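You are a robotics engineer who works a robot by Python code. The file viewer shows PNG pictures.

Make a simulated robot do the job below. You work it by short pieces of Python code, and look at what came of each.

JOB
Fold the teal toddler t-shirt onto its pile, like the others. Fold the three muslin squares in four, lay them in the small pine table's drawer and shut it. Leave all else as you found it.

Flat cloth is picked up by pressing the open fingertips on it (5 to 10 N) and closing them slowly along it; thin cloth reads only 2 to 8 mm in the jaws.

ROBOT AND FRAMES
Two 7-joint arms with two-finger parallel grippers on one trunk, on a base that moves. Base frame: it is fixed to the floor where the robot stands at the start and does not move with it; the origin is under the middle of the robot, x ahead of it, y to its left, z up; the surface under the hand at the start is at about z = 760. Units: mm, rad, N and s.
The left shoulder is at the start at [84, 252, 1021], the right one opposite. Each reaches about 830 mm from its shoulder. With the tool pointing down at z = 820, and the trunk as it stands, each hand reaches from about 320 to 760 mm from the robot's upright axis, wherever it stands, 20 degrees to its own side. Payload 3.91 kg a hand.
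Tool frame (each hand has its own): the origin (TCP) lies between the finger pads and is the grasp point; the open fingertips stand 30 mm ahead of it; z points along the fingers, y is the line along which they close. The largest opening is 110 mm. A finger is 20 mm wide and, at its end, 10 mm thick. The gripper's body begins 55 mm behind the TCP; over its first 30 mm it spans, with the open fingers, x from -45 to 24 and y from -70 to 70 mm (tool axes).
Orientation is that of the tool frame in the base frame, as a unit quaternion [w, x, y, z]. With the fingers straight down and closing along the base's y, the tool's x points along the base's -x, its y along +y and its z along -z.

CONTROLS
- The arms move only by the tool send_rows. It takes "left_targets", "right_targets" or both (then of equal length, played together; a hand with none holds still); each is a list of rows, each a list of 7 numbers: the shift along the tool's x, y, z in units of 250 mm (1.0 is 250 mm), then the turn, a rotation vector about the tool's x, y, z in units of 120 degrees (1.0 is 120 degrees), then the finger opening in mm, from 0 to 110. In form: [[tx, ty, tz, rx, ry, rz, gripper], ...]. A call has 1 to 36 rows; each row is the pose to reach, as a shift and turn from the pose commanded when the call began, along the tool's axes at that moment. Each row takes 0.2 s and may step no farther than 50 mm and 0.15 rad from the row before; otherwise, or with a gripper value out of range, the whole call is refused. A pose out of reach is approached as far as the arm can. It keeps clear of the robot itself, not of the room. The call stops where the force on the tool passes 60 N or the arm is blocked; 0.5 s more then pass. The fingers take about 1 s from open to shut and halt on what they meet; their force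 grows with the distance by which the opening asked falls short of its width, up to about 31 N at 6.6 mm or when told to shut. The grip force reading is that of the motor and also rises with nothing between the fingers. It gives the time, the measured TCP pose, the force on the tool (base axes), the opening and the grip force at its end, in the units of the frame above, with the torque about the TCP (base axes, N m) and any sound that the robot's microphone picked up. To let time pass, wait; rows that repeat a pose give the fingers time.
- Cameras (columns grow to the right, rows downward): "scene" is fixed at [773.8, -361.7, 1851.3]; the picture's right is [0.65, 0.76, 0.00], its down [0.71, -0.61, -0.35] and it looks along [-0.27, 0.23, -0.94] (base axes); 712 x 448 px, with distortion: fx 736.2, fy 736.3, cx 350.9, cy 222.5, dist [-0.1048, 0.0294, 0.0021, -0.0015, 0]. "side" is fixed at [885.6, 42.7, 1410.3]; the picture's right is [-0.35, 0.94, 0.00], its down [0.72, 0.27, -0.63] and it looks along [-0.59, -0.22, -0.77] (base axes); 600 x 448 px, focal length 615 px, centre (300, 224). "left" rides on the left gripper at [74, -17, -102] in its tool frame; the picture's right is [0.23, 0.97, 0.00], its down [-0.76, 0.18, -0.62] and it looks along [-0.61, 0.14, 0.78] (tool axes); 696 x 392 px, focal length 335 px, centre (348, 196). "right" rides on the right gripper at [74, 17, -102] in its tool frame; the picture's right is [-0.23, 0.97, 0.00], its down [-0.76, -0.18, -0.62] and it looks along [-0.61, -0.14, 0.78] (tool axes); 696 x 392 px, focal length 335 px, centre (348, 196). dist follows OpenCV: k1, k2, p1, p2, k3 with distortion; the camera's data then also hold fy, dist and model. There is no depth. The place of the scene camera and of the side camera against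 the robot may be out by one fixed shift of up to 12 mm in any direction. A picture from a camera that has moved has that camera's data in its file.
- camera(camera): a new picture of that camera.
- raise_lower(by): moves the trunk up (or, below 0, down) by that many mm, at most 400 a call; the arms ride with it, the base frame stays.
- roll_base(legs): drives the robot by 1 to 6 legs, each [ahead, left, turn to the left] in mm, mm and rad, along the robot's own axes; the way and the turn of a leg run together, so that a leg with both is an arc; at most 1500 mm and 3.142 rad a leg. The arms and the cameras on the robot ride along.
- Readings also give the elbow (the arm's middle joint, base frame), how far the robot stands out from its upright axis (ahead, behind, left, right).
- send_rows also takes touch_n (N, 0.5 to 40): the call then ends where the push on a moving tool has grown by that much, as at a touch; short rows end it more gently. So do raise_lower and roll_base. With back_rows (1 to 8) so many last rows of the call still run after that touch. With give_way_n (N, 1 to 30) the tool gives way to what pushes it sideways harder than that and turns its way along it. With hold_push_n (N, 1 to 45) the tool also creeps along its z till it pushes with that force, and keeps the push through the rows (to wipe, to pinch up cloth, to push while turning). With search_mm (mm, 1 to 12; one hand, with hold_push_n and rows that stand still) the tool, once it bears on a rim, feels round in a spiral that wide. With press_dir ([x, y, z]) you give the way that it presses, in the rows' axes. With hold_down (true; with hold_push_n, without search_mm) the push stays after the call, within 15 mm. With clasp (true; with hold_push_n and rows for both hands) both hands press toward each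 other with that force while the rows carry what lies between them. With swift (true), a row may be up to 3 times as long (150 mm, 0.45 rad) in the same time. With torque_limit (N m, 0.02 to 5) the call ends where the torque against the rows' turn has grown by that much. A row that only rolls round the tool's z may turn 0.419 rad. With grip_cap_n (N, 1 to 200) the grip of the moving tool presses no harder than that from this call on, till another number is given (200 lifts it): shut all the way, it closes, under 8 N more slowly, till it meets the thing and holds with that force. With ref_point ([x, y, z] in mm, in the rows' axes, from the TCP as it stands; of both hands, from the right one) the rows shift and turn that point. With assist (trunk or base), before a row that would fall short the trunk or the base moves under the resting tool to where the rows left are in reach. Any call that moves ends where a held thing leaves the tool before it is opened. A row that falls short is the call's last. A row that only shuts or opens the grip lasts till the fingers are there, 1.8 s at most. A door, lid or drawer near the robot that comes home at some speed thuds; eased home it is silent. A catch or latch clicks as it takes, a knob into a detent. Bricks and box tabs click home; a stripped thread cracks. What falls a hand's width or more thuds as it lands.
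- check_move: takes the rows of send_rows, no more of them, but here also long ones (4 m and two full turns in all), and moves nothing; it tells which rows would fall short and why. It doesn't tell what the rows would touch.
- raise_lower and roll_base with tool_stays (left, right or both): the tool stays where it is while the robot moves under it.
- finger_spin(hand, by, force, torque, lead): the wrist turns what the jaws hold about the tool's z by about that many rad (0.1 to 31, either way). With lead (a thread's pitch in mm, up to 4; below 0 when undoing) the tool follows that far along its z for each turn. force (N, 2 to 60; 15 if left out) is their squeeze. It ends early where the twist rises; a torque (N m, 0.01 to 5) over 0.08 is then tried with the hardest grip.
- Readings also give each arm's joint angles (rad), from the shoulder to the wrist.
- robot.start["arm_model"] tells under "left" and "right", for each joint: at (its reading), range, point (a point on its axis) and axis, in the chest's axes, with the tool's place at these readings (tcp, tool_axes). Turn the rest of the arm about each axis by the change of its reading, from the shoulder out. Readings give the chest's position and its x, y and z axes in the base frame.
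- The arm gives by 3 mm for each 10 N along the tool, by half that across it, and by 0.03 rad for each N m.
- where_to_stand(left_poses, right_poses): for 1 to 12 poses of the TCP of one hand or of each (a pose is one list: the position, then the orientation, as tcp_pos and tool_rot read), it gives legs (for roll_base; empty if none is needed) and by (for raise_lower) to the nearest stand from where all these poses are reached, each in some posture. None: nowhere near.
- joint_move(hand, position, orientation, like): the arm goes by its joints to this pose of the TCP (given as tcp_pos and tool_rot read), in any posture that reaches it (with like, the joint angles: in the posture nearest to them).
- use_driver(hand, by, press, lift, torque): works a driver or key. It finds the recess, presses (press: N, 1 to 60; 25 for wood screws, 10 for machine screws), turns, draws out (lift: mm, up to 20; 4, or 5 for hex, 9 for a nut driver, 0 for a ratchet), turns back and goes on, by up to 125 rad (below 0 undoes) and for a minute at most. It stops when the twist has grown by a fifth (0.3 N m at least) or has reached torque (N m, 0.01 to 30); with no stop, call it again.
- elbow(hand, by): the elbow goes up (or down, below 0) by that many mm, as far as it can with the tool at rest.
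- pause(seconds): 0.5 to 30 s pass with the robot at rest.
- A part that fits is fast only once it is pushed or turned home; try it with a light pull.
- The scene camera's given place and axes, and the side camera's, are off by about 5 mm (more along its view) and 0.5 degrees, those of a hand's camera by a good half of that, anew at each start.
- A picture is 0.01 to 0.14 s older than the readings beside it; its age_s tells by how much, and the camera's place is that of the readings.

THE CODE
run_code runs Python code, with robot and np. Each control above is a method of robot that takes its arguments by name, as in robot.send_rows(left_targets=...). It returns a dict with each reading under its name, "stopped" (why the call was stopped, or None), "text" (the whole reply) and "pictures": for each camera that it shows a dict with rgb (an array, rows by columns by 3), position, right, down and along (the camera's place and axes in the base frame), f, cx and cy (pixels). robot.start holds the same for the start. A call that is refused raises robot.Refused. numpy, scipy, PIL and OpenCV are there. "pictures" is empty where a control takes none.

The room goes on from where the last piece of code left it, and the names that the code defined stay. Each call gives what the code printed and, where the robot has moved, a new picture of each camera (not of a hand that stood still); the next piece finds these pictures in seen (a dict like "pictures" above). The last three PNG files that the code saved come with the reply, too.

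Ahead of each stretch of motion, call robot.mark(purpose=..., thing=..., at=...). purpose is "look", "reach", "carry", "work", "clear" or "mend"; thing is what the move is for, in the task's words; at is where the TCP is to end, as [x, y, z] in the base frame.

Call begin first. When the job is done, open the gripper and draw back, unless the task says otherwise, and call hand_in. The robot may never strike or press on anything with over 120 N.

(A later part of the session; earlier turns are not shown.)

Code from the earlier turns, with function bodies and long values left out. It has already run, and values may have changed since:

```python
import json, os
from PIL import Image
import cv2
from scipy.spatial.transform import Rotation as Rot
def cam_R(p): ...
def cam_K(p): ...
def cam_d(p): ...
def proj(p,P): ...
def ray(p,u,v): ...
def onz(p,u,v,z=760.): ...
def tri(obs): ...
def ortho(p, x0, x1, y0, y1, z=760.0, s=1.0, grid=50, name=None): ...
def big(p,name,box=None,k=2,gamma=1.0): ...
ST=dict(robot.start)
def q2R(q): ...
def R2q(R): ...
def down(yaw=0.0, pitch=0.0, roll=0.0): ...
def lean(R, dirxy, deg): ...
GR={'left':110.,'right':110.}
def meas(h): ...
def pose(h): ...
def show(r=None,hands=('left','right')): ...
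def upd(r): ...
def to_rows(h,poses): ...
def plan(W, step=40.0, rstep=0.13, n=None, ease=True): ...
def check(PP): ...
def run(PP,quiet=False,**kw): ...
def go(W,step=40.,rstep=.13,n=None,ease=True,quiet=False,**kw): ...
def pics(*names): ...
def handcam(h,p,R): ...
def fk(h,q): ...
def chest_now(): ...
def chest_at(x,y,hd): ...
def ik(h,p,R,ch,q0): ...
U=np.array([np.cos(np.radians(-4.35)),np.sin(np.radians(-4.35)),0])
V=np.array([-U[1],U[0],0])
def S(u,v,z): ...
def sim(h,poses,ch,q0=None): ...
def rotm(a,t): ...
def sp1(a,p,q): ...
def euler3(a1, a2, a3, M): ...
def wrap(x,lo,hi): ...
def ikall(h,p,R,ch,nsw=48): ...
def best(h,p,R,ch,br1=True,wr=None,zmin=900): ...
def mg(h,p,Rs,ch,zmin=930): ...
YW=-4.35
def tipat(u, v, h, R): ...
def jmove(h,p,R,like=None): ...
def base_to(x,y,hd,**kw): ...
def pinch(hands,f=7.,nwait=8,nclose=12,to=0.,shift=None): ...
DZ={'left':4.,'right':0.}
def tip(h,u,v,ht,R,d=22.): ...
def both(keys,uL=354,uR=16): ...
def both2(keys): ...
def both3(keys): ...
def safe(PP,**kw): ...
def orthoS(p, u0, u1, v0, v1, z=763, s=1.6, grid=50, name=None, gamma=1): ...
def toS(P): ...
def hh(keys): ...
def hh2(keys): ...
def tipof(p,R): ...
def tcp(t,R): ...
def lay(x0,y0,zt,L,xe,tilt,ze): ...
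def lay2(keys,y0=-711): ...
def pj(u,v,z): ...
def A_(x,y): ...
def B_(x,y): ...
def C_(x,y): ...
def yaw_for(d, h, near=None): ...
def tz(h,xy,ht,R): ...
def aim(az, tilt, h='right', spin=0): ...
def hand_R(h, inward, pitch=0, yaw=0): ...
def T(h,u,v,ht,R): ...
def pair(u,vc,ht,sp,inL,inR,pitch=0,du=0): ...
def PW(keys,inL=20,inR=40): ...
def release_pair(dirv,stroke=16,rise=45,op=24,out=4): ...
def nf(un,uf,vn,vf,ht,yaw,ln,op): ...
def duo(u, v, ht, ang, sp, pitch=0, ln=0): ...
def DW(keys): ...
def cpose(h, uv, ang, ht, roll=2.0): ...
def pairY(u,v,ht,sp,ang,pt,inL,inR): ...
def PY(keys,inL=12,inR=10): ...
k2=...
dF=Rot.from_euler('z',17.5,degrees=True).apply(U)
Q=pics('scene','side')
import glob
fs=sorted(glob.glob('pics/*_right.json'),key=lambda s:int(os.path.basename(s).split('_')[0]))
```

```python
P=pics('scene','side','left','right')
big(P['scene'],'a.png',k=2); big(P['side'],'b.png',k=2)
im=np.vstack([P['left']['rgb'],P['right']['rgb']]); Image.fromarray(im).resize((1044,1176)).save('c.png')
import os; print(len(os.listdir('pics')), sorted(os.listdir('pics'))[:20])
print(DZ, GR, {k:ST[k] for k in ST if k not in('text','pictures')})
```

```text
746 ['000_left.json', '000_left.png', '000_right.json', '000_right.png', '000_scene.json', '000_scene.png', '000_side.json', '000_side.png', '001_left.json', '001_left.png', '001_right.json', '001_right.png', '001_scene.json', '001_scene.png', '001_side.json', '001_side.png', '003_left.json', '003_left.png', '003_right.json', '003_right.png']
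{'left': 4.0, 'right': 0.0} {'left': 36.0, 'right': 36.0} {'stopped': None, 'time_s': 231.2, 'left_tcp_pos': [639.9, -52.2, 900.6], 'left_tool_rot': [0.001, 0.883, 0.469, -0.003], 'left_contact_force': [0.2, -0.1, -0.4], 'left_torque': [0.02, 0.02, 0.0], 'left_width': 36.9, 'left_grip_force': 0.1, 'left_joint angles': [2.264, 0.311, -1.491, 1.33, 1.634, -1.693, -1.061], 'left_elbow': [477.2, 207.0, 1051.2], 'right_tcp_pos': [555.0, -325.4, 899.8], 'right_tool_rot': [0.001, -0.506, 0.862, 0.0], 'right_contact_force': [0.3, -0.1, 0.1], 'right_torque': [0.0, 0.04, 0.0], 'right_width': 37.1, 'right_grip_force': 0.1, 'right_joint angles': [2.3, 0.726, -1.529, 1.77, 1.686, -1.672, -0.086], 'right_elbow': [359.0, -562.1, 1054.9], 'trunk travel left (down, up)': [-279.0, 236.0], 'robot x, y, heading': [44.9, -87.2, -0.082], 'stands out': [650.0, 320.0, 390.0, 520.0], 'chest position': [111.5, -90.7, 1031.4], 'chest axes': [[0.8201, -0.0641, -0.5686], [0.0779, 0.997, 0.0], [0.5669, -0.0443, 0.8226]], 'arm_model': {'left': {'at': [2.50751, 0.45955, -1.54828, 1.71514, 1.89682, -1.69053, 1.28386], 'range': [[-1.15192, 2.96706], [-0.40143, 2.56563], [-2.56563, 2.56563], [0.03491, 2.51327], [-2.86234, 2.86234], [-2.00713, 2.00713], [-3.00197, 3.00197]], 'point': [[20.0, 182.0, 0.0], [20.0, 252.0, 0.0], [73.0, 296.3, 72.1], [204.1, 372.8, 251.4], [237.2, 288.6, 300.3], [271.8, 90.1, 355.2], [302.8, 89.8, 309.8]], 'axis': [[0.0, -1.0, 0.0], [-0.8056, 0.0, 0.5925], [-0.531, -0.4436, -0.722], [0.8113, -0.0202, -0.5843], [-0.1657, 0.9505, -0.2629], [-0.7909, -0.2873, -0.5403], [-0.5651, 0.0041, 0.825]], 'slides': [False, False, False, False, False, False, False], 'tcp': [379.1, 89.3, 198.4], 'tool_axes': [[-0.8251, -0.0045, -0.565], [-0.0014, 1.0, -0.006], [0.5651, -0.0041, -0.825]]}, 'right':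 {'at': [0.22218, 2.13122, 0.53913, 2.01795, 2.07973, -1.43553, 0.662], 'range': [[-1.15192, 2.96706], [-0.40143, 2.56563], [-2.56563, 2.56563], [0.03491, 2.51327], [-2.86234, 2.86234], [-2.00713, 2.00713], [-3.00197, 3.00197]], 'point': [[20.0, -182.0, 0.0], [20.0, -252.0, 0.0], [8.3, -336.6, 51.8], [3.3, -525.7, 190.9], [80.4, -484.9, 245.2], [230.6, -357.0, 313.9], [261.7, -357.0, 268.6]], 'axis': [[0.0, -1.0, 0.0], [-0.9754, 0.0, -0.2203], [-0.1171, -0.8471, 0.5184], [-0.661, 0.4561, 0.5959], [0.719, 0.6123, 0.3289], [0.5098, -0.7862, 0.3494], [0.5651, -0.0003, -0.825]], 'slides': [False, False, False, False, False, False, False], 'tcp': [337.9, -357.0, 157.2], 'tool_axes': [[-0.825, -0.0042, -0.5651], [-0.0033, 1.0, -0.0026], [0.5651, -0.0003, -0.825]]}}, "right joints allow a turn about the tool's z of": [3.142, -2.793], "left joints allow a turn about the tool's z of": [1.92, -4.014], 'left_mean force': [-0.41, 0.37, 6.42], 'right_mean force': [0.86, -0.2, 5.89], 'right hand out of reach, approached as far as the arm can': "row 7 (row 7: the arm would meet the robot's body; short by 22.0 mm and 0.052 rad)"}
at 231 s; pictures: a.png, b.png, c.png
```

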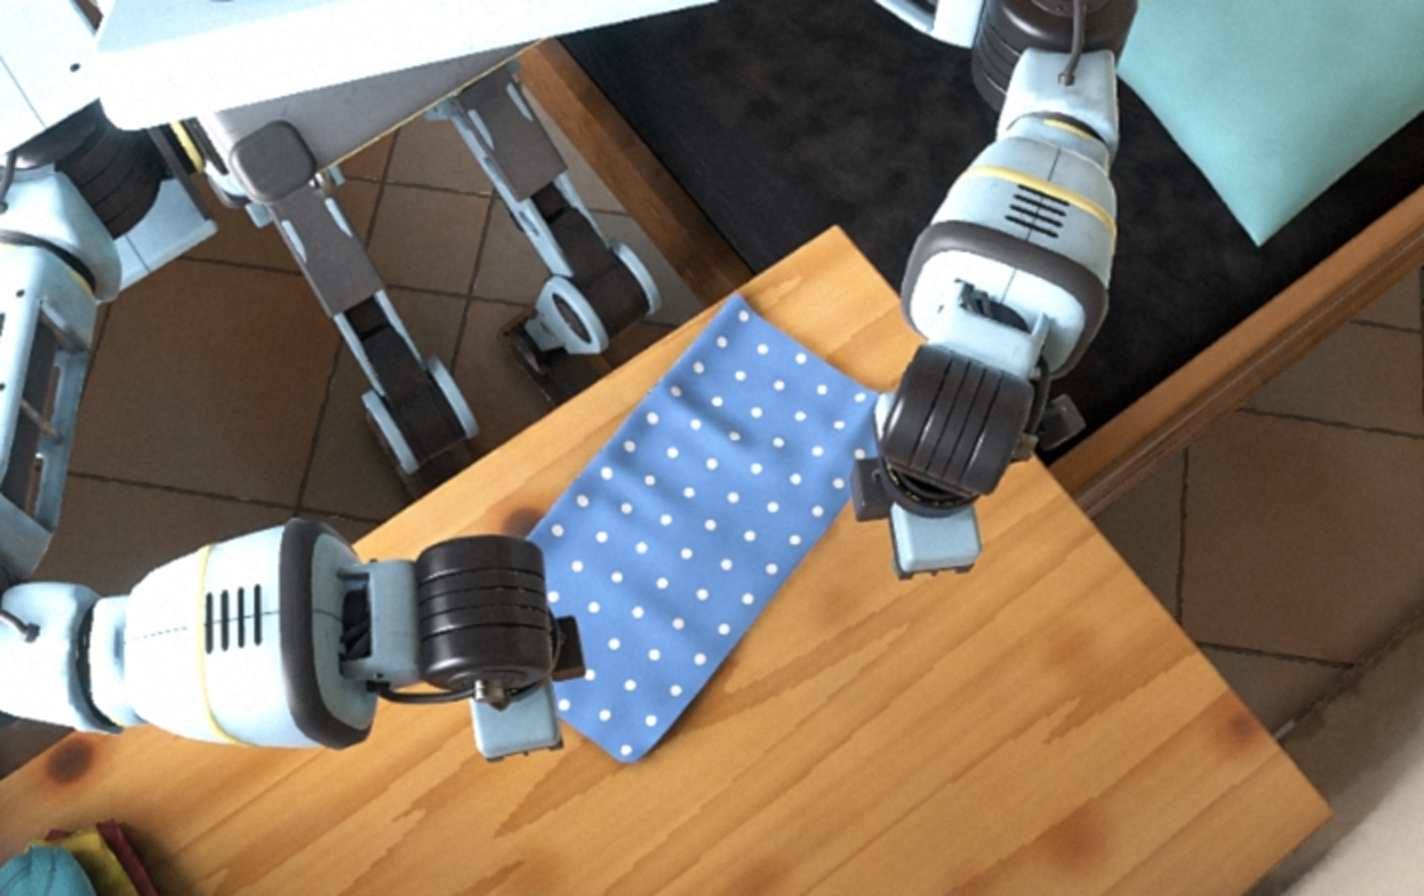

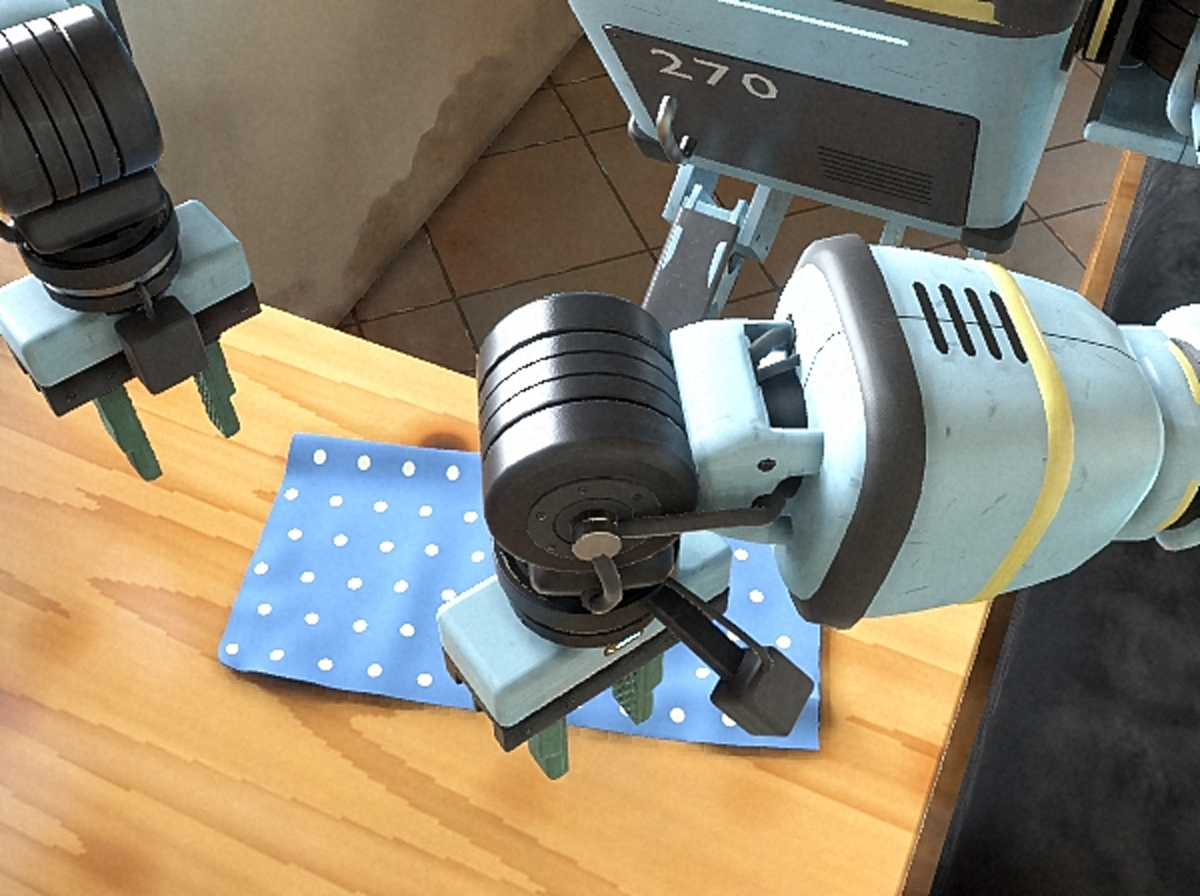

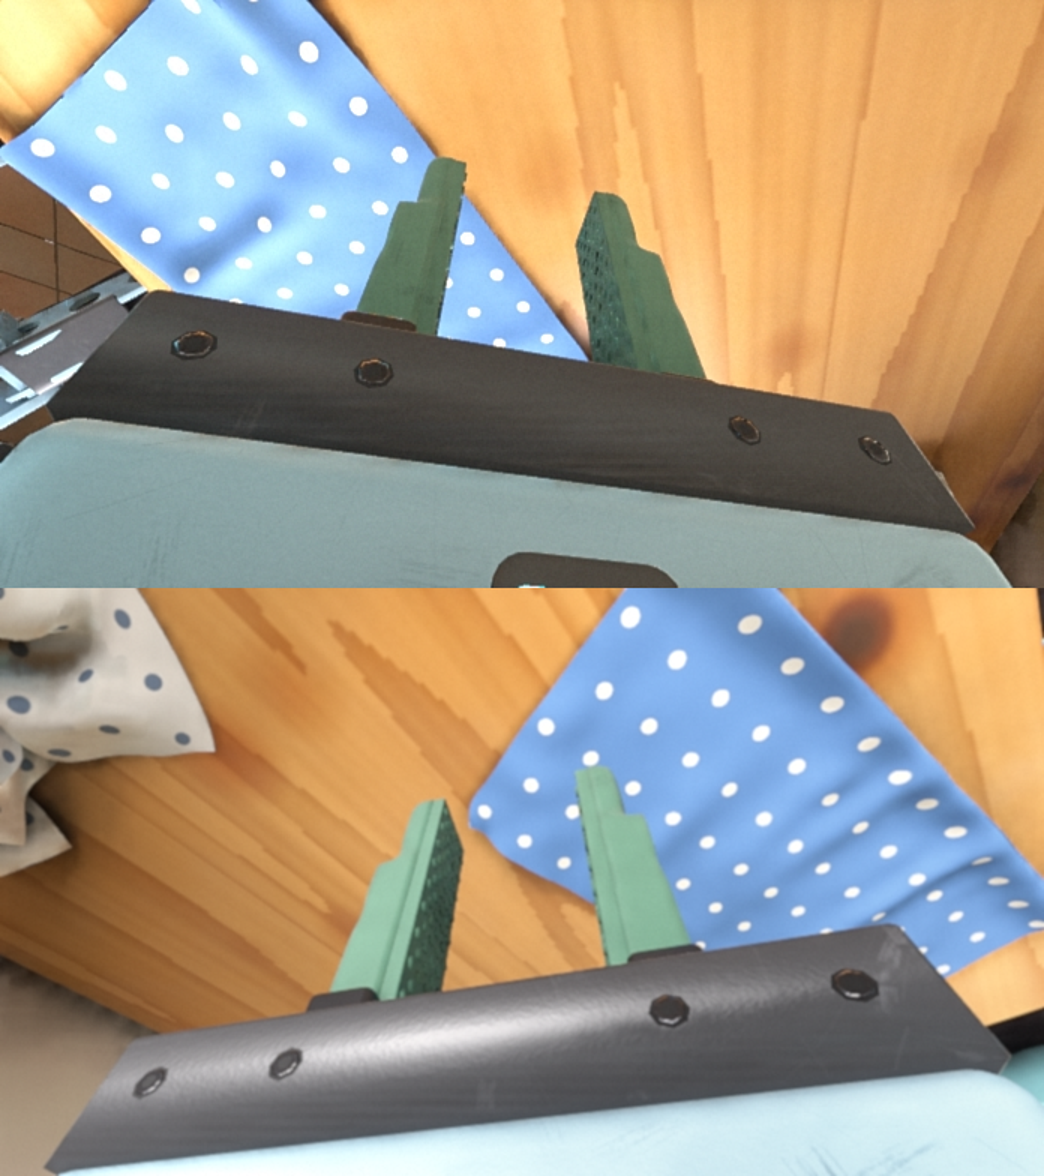

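```python
ims=[orthoS(P[c],-80,280,-240,260,z=z,s=1.5) for c,z in(('scene',763),('side',763),('left',764),('right',760))]
Image.fromarray(np.vstack([np.hstack(ims[:2]),np.hstack(ims[2:])])).save('a.png')
import json,glob
def loadpic(n):
    d=json.load(open('pics/%s.json'%n)); d={k:(np.array(v) if isinstance(v,list) and k in('position','right','down','along') else v) for k,v in d.items()}
    d['rgb']=np.array(Image.open('pics/%s.png'%n).convert('RGB')); return d
fs=sorted(glob.glob('pics/*_right.json')+glob.glob('pics/*_left.json'))
print(json.load(open(fs[0])))
Hn=np.array([330,-385,700.])
L=[]
for f in fs:
    n=f[5:-5]; d=loadpic(n)
    try: uv=proj(d,Hn[None])[0]
    except Exception as e: print(n,e); continue
    if d['position'][0]<420 and 0<uv[0]<696 and 0<uv[1]<260 and (Hn-d['position'])@d['along']>0: L.append(n); print(n,d['position'].round(),uv.round())
```

```text
{'position': [419.1, 71.9, 1083.5], 'right': [-0.232, 0.9727, -0.0033], 'down': [0.7626, 0.184, 0.6201], 'along': [0.6038, 0.1414, -0.7845], 'f': 335.2, 'cx': 348.0, 'cy': 196.0, 'age_s': 0.018}
158_right [ 359. -784. 1119.] [425. 217.]
160_right [ 359. -784. 1119.] [425. 217.]
183_right [ 315. -442.  937.] [398.  28.]
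186_right [ 315. -442.  937.] [398.  28.]
190_right [ 329. -449.  892.] [437.  36.]
191_right [ 329. -449.  892.] [437.  36.]
332_left [ 414.  111. 1090.] [256. 194.]
at 231 s; pictures: a.png
```

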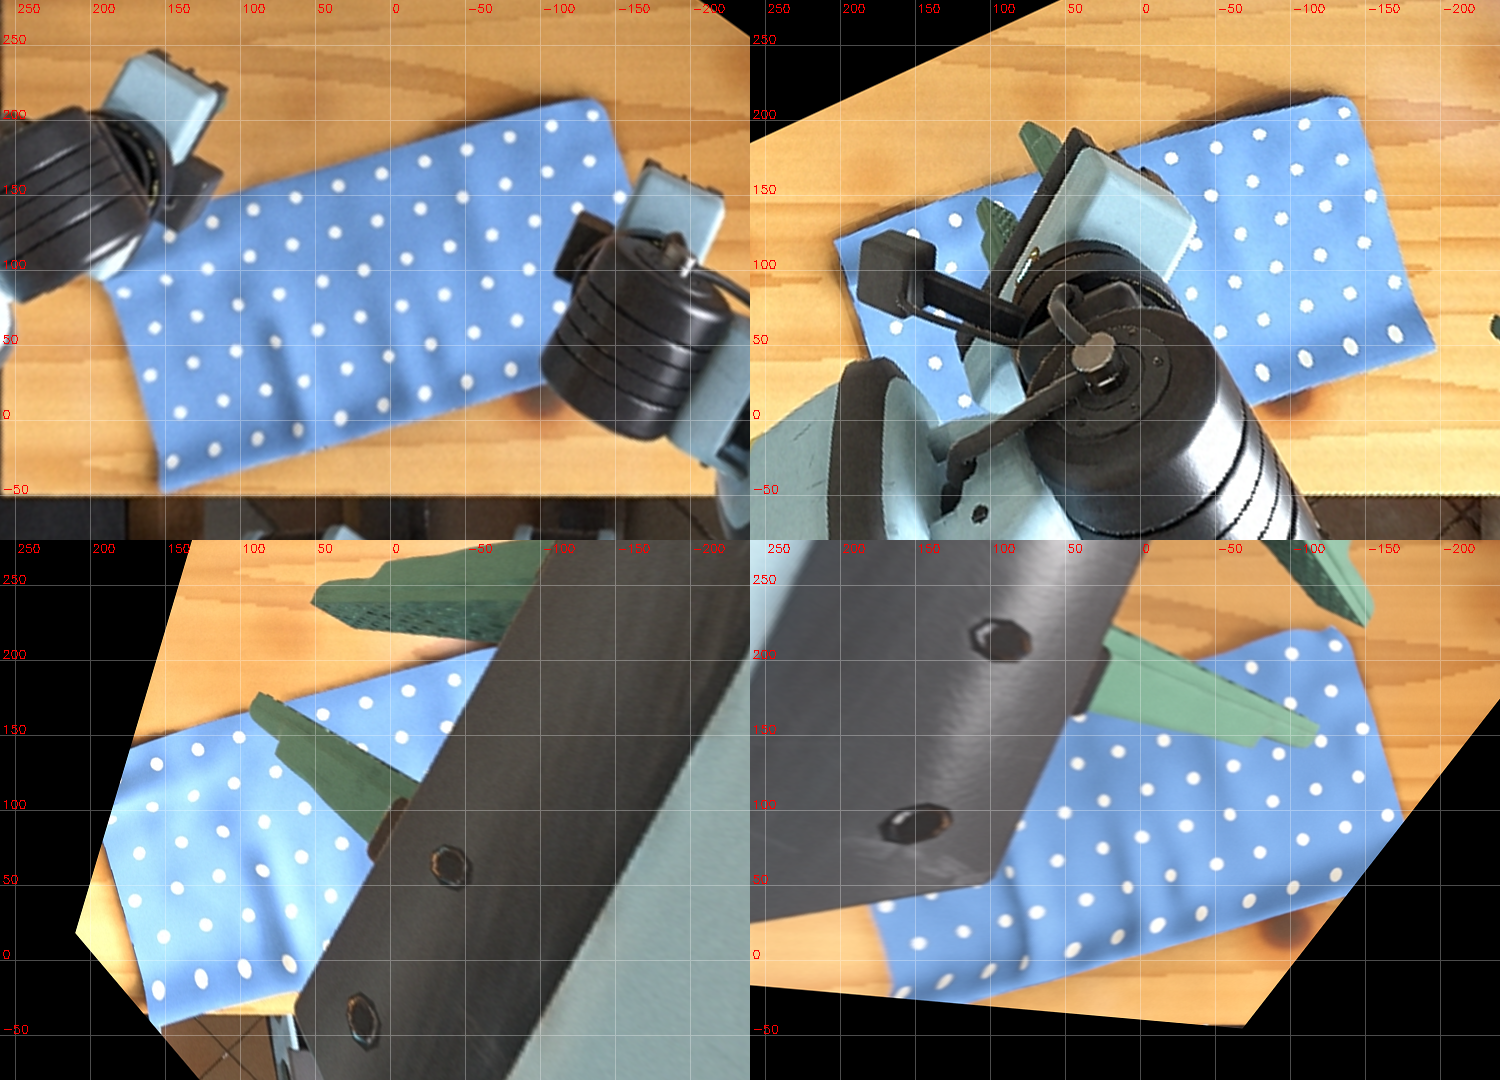

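```python
ims=[]
for n in ['158_right','183_right','190_right','332_left']:
    d=loadpic(n); im=(255*(d['rgb']/255.)**.7).astype(np.uint8); cv2.putText(im,n,(5,380),0,.7,(255,0,0),2); ims.append(im)
Image.fromarray(np.vstack([np.hstack(ims[:2]),np.hstack(ims[2:])])).save('a.png')
L=[]
for f in fs:
    n=f[5:-5]; d=loadpic(n)
    u_,v_,z_=toS(d['position'])[:3] if len(toS(d['position']))==3 else (*toS(d['position']),d['position'][2])
    if u_<-30: L.append(n); print(n,round(u_),round(v_),round(z_),d['along'].round(2))
```

```text
000_right -41 -200 1072 [ 0.61 -0.14 -0.78]
001_right -41 -200 1072 [ 0.61 -0.14 -0.78]
003_right -41 -200 1072 [ 0.61 -0.14 -0.78]
016_right -57 102 905 [ 0.59 -0.19 -0.78]
018_right -58 102 892 [ 0.59 -0.19 -0.78]
021_right -58 96 1046 [ 0.61  0.07 -0.79]
027_right -58 96 1046 [ 0.61  0.07 -0.79]
033_right -58 96 1046 [ 0.61  0.07 -0.79]
183_right -79 -305 937 [ 0.46  0.42 -0.78]
186_right -79 -305 937 [ 0.46  0.42 -0.78]
190_right -64 -310 892 [ 0.46  0.42 -0.78]
191_right -64 -310 892 [ 0.46  0.42 -0.78]
284_right -32 87 903 [ 0.6  -0.16 -0.78]
285_right -32 87 903 [ 0.6  -0.16 -0.78]
290_right -32 88 891 [ 0.61 -0.16 -0.78]
291_right -32 88 891 [ 0.61 -0.16 -0.78]
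at 231 s; pictures: a.png
```

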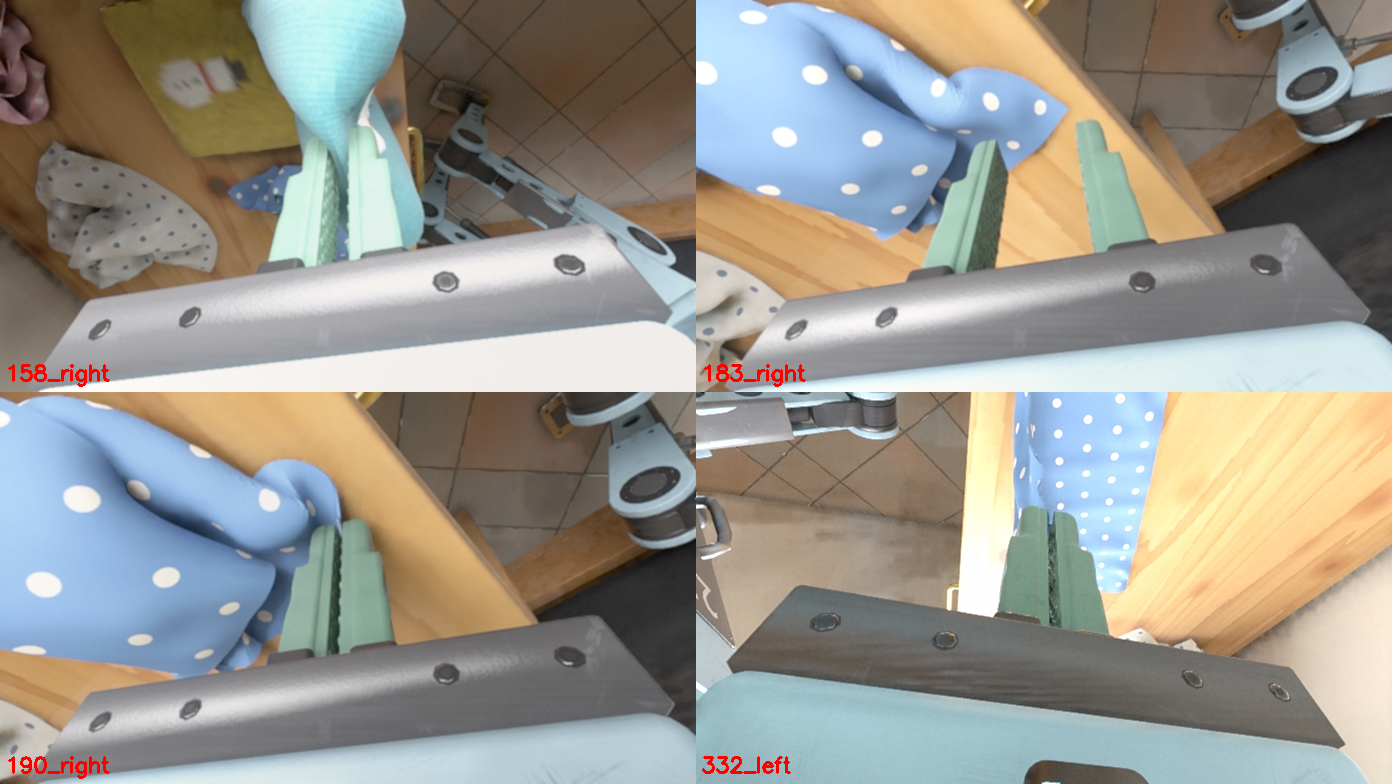

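```python
def crop(n,box,k=8,g=.7):
    d=loadpic(n); im=d['rgb'][box[1]:box[3],box[0]:box[2]]; im=cv2.resize(np.ascontiguousarray(im),None,fx=k,fy=k,interpolation=cv2.INTER_CUBIC); im=(255*(im/255.)**g).astype(np.uint8)
    for x in range((box[0]//10+1)*10,box[2],10): cv2.putText(im,str(x),(int((x-box[0]+.5)*k)-10,12),0,.4,(255,0,0),1); cv2.line(im,(int((x-box[0]+.5)*k),14),(int((x-box[0]+.5)*k),22),(255,0,0),1)
    for y in range((box[1]//10+1)*10,box[3],10): cv2.putText(im,str(y),(10,int((y-box[1]+.5)*k)+4),0,.4,(255,0,0),1); cv2.line(im,(0,int((y-box[1]+.5)*k)),(8,int((y-box[1]+.5)*k)),(255,0,0),1)
    return im
a=crop('158_right',(390,115,450,195)); b=crop('332_left',(230,170,290,250),g=1.5); c=crop('183_right',(305,0,365,80))
Image.fromarray(np.hstack([a,b,c])).save('a.png')
for n in ['158_right','332_left','183_right','190_right']: print(n,toS(loadpic(n)['position']))
```

```text
158_right [  -9.60392622 -642.37893381 1119.4       ]
332_left [ -22.45529569  254.32943144 1090.        ]
183_right [ -79.00348487 -304.87056168  937.3       ]
190_right [ -64.35895749 -310.17507087  891.6       ]
at 231 s; pictures: a.png
```

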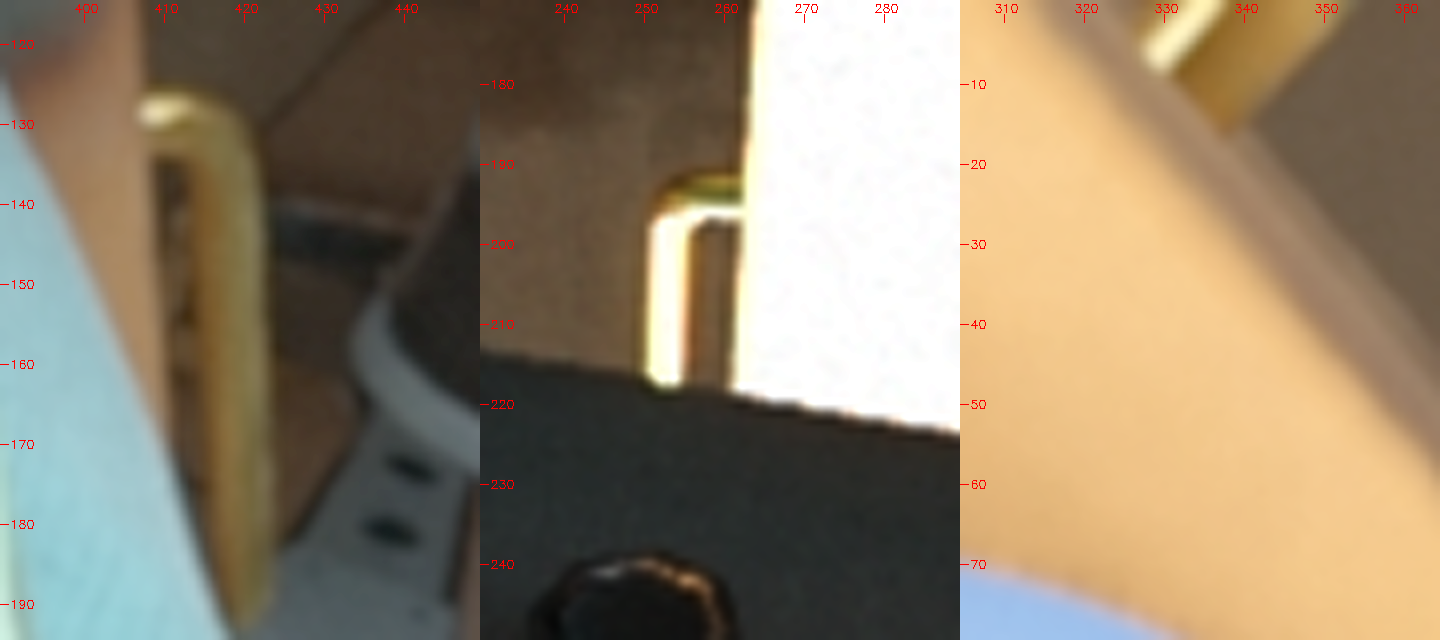

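```python
d1=loadpic('158_right'); d2=loadpic('332_left'); d3=loadpic('183_right'); d4=loadpic('190_right')
for z in (660,670,680,690,700,710):
    print(z,'right post',toS(onz(d1,410,130,z)).round(),'bar',toS(onz(d1,418,150,z)).round(),'left end',toS(onz(d1,419,189,z)).round(),'| left post',toS(onz(d2,259,194,z)).round(),'bar',toS(onz(d2,253,208,z)).round(),'| 183',toS(onz(d3,333,8,z)).round())
```

```text
660 right post [ -59. -391.  660.] bar [ -69. -354.  660.] left end [ -67. -275.  660.] | left post [ -68. -297.  660.] bar [ -79. -348.  660.] | 183 [ -41. -280.  660.]
670 right post [ -58. -396.  670.] bar [ -68. -360.  670.] left end [ -66. -283.  670.] | left post [ -67. -284.  670.] bar [ -78. -334.  670.] | 183 [ -42. -281.  670.]
680 right post [ -57. -402.  680.] bar [ -67. -366.  680.] left end [ -64. -291.  680.] | left post [ -66. -271.  680.] bar [ -77. -320.  680.] | 183 [ -43. -282.  680.]
690 right post [ -56. -407.  690.] bar [ -65. -372.  690.] left end [ -63. -299.  690.] | left post [ -65. -259.  690.] bar [ -75. -306.  690.] | 183 [ -45. -283.  690.]
700 right post [ -55. -413.  700.] bar [ -64. -379.  700.] left end [ -62. -307.  700.] | left post [ -64. -246.  700.] bar [ -74. -292.  700.] | 183 [ -46. -284.  700.]
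710 right post [ -54. -418.  710.] bar [ -63. -385.  710.] left end [ -61. -315.  710.] | left post [ -62. -233.  710.] bar [ -73. -278.  710.] | 183 [ -48. -285.  710.]
at 231 s; pictures: none, as the robot has not moved
```

```python
def views(Xp,maxd=700,vmax=215):
    L=[]; last=None
    for f in fs:
        n=f[5:-5]; d=json.load(open(f)); d={k:(np.array(v) if isinstance(v,list) else v) for k,v in d.items()}
        w=Xp-d['position']
        if w@d['along']<50: continue
        uv=np.array([d['cx']+d['f']*(w@d['right'])/(w@d['along']),d['cy']+d['f']*(w@d['down'])/(w@d['along'])])
        if 20<uv[0]<676 and 10<uv[1]<vmax and np.linalg.norm(w)<maxd:
            if last is not None and np.linalg.norm(last-d['position'])<5: continue
            last=d['position']; L.append((round(np.linalg.norm(w)),n,uv.round().tolist(),d['position'].round().tolist()))
    return sorted(L)
for l in views(np.array([785,-815,780.]),900,250): print(l)
print(toS([785,-815,780]),toS([690,-405,760]),toS([755,-690,760]))
```

```text
(688, '006_right', [309.0, 229.0], [370.0, -573.0, 1273.0])
[ 417.79660241 -640.65610823  780.        ] [ 291.97221516 -239.04283209  760.        ] [ 378.40190944 -518.2916601   760.        ]
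at 231 s; pictures: none, as the robot has not moved
```

```python
def views2(Xp,maxd=1000):
    L=[]; last={}
    for f in fs:
        n=f[5:-5]; d=loadpic(n); w=Xp-d['position']
        if w@d['along']<50 or np.linalg.norm(w)>maxd: continue
        uv=proj(d,Xp[None])[0]
        if -40<uv[0]<736 and -40<uv[1]<330:
            k=n[4:]
            if k in last and np.linalg.norm(last[k]-d['position'])<5: continue
            last[k]=d['position']; L.append((round(np.linalg.norm(w)),n,uv.round().tolist(),d['position'].round().tolist()))
    return sorted(L)
LL=views2(np.array([785,-815,780.]))
for l in LL: print(l)
ims=[]
for l in LL[:6]:
    d=loadpic(l[1]); im=orthoS(d,200,560,-780,-200,z=775,s=1.3,gamma=.7); cv2.putText(im,l[1],(5,460),0,.7,(255,255,0),2); ims.append(im)
while len(ims)<6: ims.append(np.zeros_like(ims[0]))
Image.fromarray(np.vstack([np.hstack(ims[i:i+2]) for i in(0,2,4)])).save('a.png')
```

```text
(524, '177_right', [273.0, 299.0], [407.0, -687.0, 1119.0])
(649, '159_left', [474.0, 321.0], [755.0, -209.0, 1009.0])
(688, '006_right', [309.0, 229.0], [370.0, -573.0, 1273.0])
at 231 s; pictures: a.png
```

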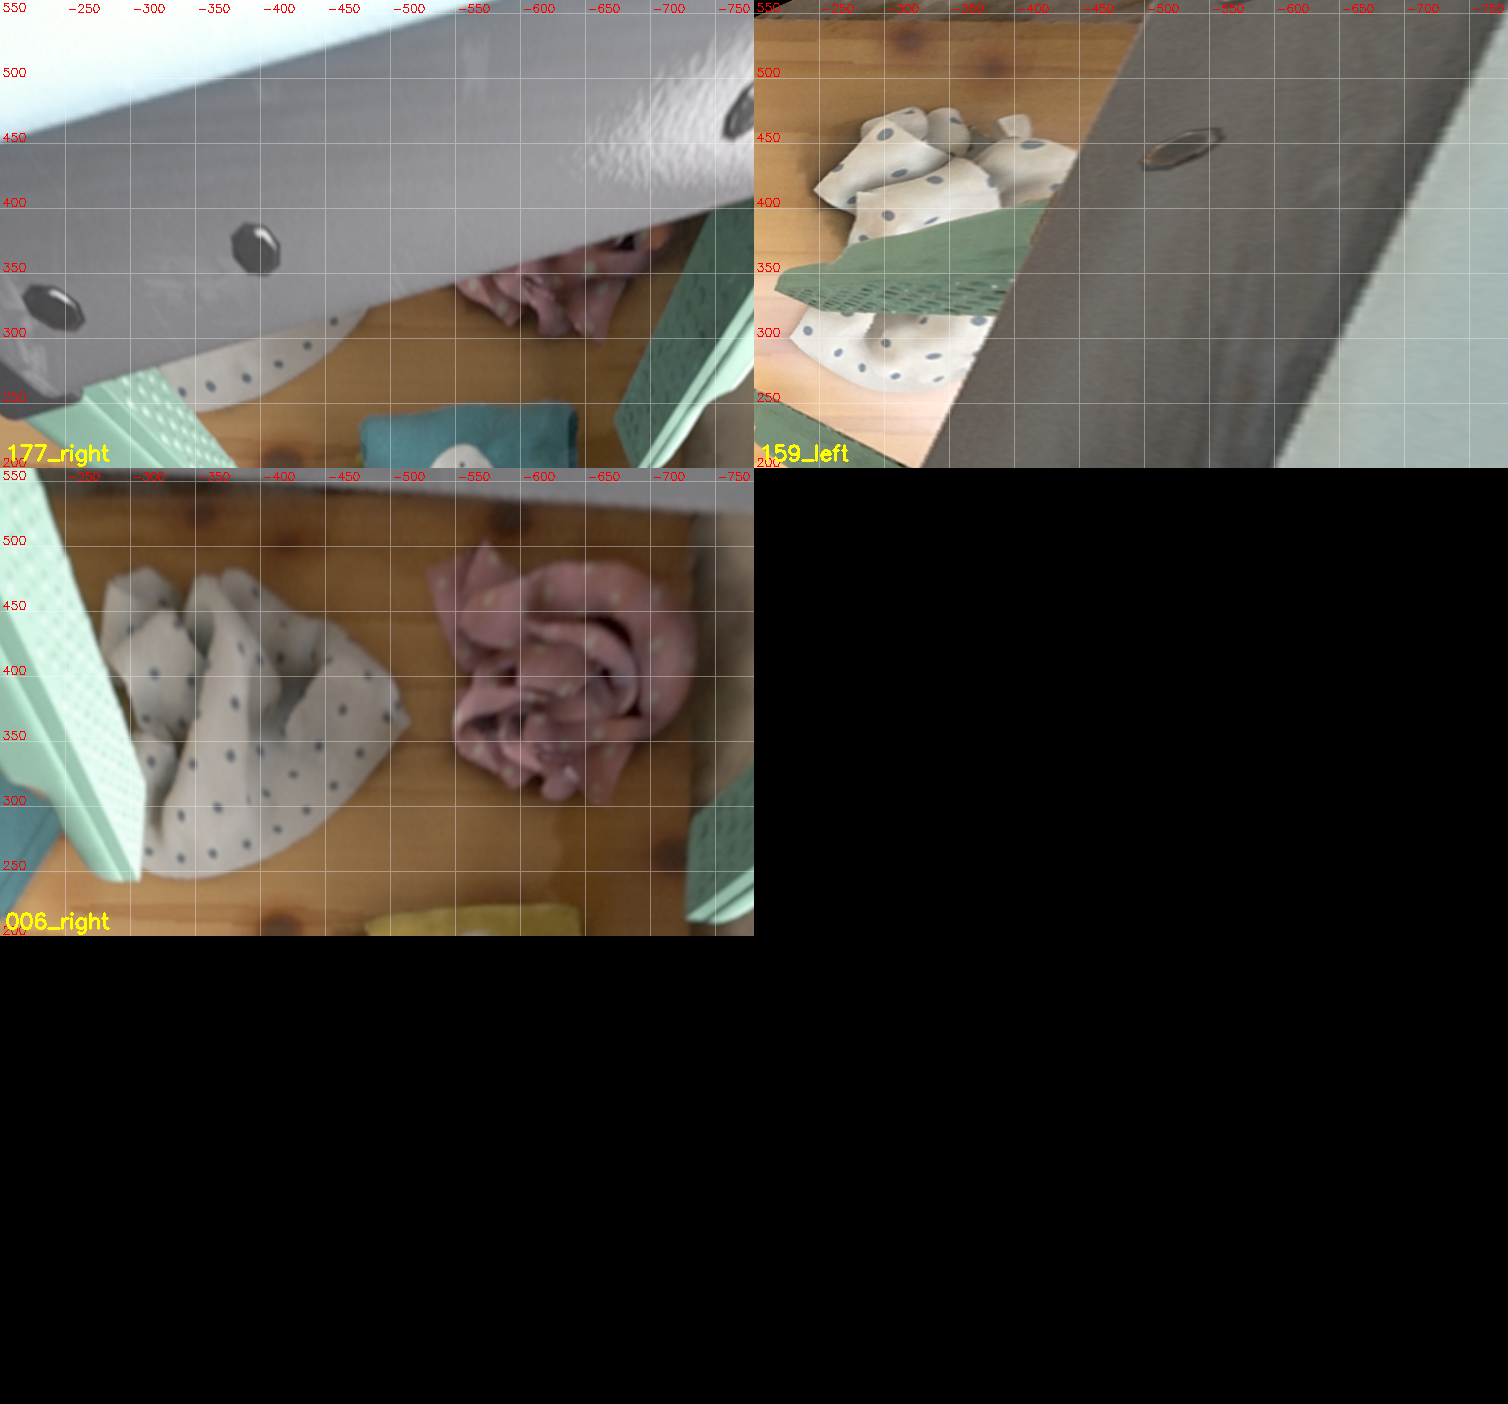

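```python
cand=[]; last={}
for f in fs:
    n=f[5:-5]; d=json.load(open(f)); d={k:(np.array(v) if isinstance(v,list) else v) for k,v in d.items()}
    k=n[4:]
    if k in last and np.linalg.norm(last[k][0]-d['position'])<5 and np.linalg.norm(last[k][1]-d['along'])<.05: continue
    last[k]=(d['position'],d['along'])
    G=np.array([[x,y,0.] for x in range(-900,-200,100) for y in range(-800,200,100)]); w=G-d['position']; zc=w@d['along']
    uu=d['cx']+d['f']*(w@d['right'])/zc; vv=d['cy']+d['f']*(w@d['down'])/zc
    c=((zc>50)&(uu>0)&(uu<696)&(vv>0)&(vv<210)).sum()
    if c>3: cand.append((int(c),n))
cand.sort(reverse=True); print(cand)
ims=[]
for c,n in cand[:8]:
    d=loadpic(n); im=(255*(d['rgb']/255.)**.7).astype(np.uint8); cv2.putText(im,n,(5,380),0,.7,(255,0,0),2); ims.append(im)
while len(ims)<8: ims.append(np.zeros_like(ims[0]))
Image.fromarray(np.vstack([np.hstack(ims[i:i+2]) for i in(0,2,4,6)])).save('a.png')
```

```text
[(38, '170_right'), (38, '165_right'), (30, '159_left'), (27, '344_left'), (24, '208_left'), (24, '158_right'), (19, '268_left'), (17, '327_left'), (15, '337_right'), (15, '332_left'), (13, '277_left'), (12, '263_left'), (12, '257_left'), (12, '105_left'), (11, '252_left'), (11, '246_left'), (11, '186_left'), (11, '099_left'), (11, '093_left'), (10, '121_left'), (6, '306_left'), (6, '113_left'), (5, '130_left'), (4, '337_left'), (4, '146_right'), (4, '087_left')]
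at 231 s; pictures: a.png
```

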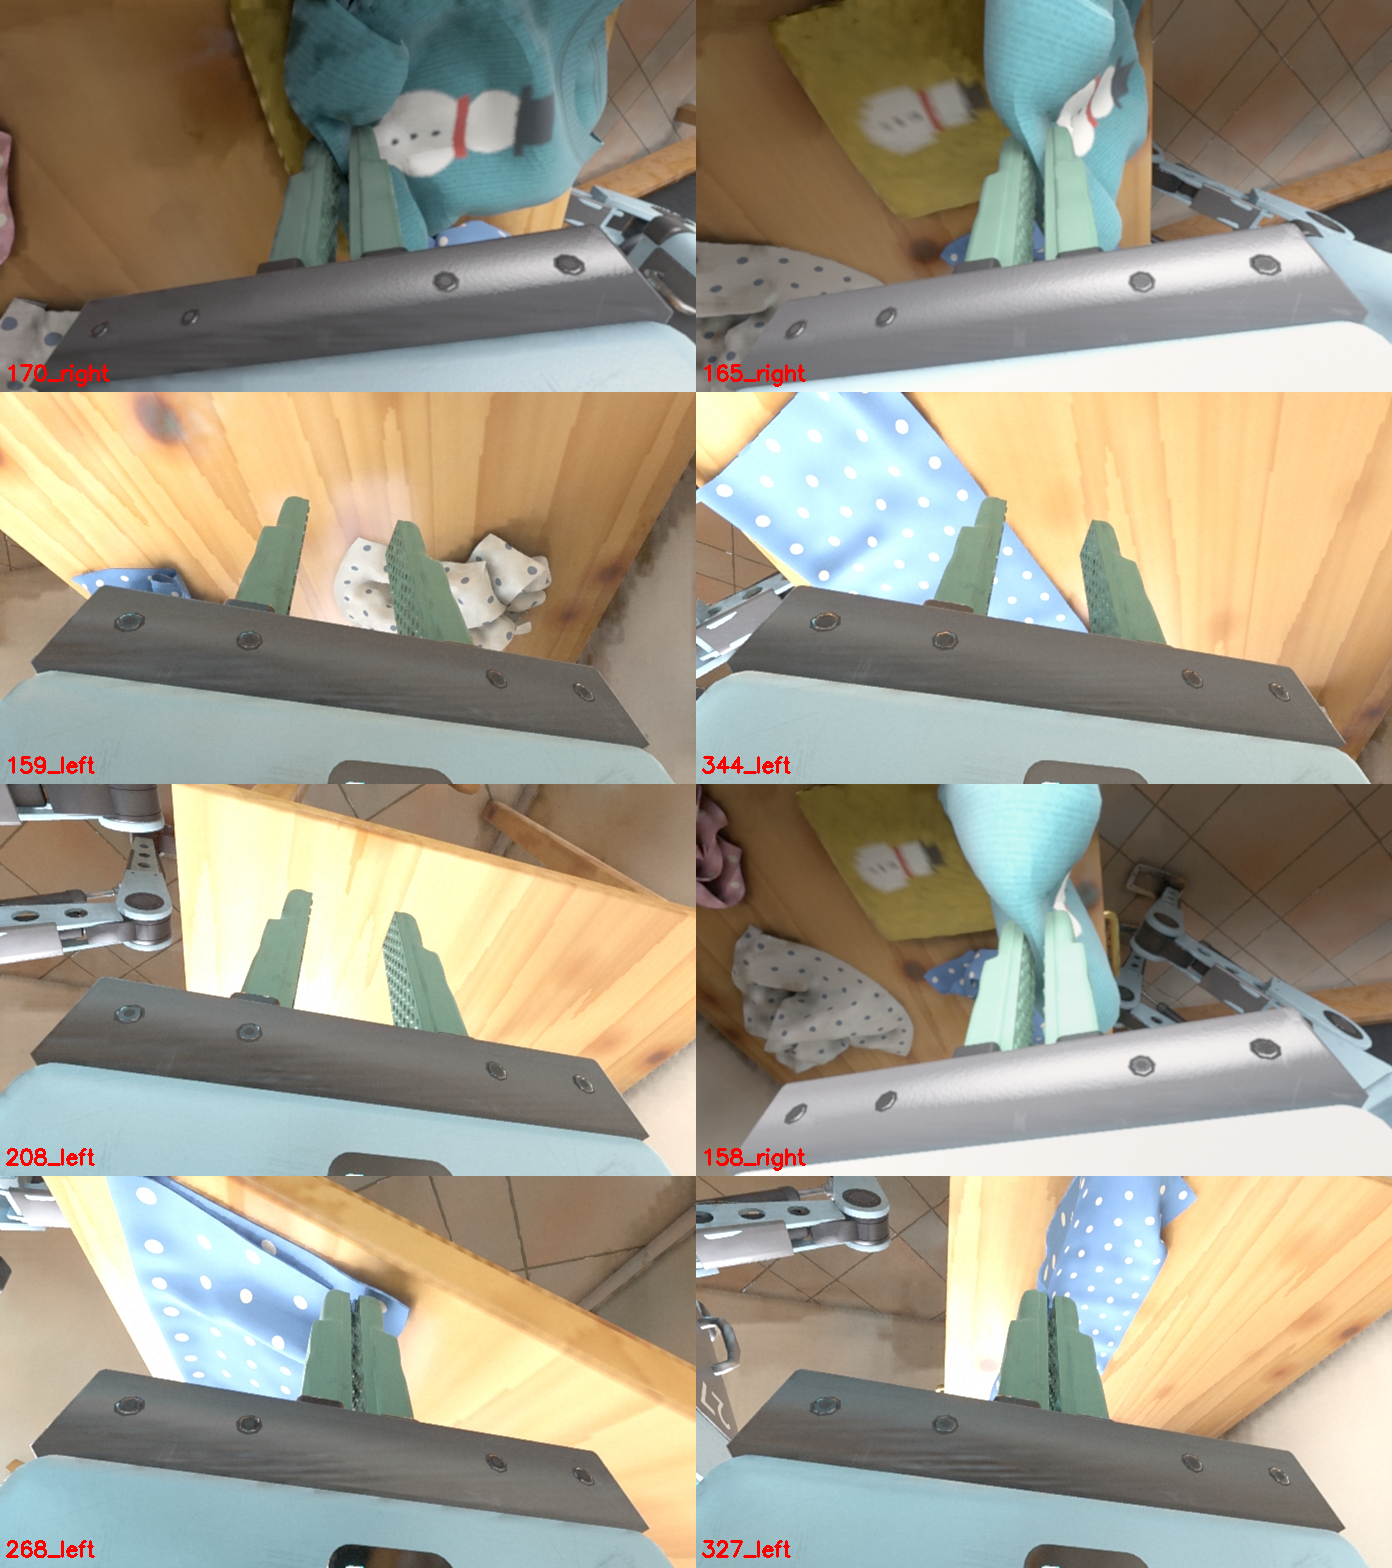

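```python
ims=[]
for n in ['158_right','165_right','170_right','332_left','327_left','337_right']:
    d=loadpic(n); im=ortho(d,-1100,400,-1000,500,z=0,s=.33,grid=200); im=(255*(im/255.)**.6).astype(np.uint8); cv2.putText(im,n,(5,485),0,.7,(255,255,0),2); ims.append(im)
Image.fromarray(np.vstack([np.hstack(ims[:3]),np.hstack(ims[3:])])).save('a.png')
print(robot.start['stands out'], robot.start['text'][:1500])
```

```text
[540.0, 320.0, 430.0, 610.0] time_s: 0.0
left_tcp_pos: [492.1, 89.4, 979.9]
left_tool_rot: [-0.002, -0.003, 1.0, -0.002]
left_contact_force: [0.0, 0.0, 0.0]
left_torque: [0.0, 0.0, 0.0]
left_width: 110.0
left_grip_force: 0.0
left_joint angles: [2.508, 0.459, -1.548, 1.716, 1.897, -1.691, 1.285]
left_elbow: [378.1, 373.0, 1123.0]
right_tcp_pos: [434.7, -357.0, 969.3]
right_tool_rot: [-0.002, -0.002, 1.0, 0.0]
right_contact_force: [0.0, 0.0, 0.0]
right_torque: [0.0, 0.0, 0.0]
right_width: 110.0
right_grip_force: 0.1
right_joint angles: [0.222, 2.131, 0.539, 2.018, 2.08, -1.436, 0.661]
right_elbow: [179.0, -526.0, 1186.9]
trunk travel left (down, up): [-281.0, 234.0]
robot x, y, heading: [2.6, 2.9, 0.0]
stands out: [540.0, 320.0, 430.0, 610.0]
chest position: [67.5, 0.2, 1031.9]
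chest axes: [[0.8229, 0.0, -0.5682], [0.0, 1.0, 0.0], [0.5682, 0.0, 0.8229]]
at 231 s; pictures: a.png
```

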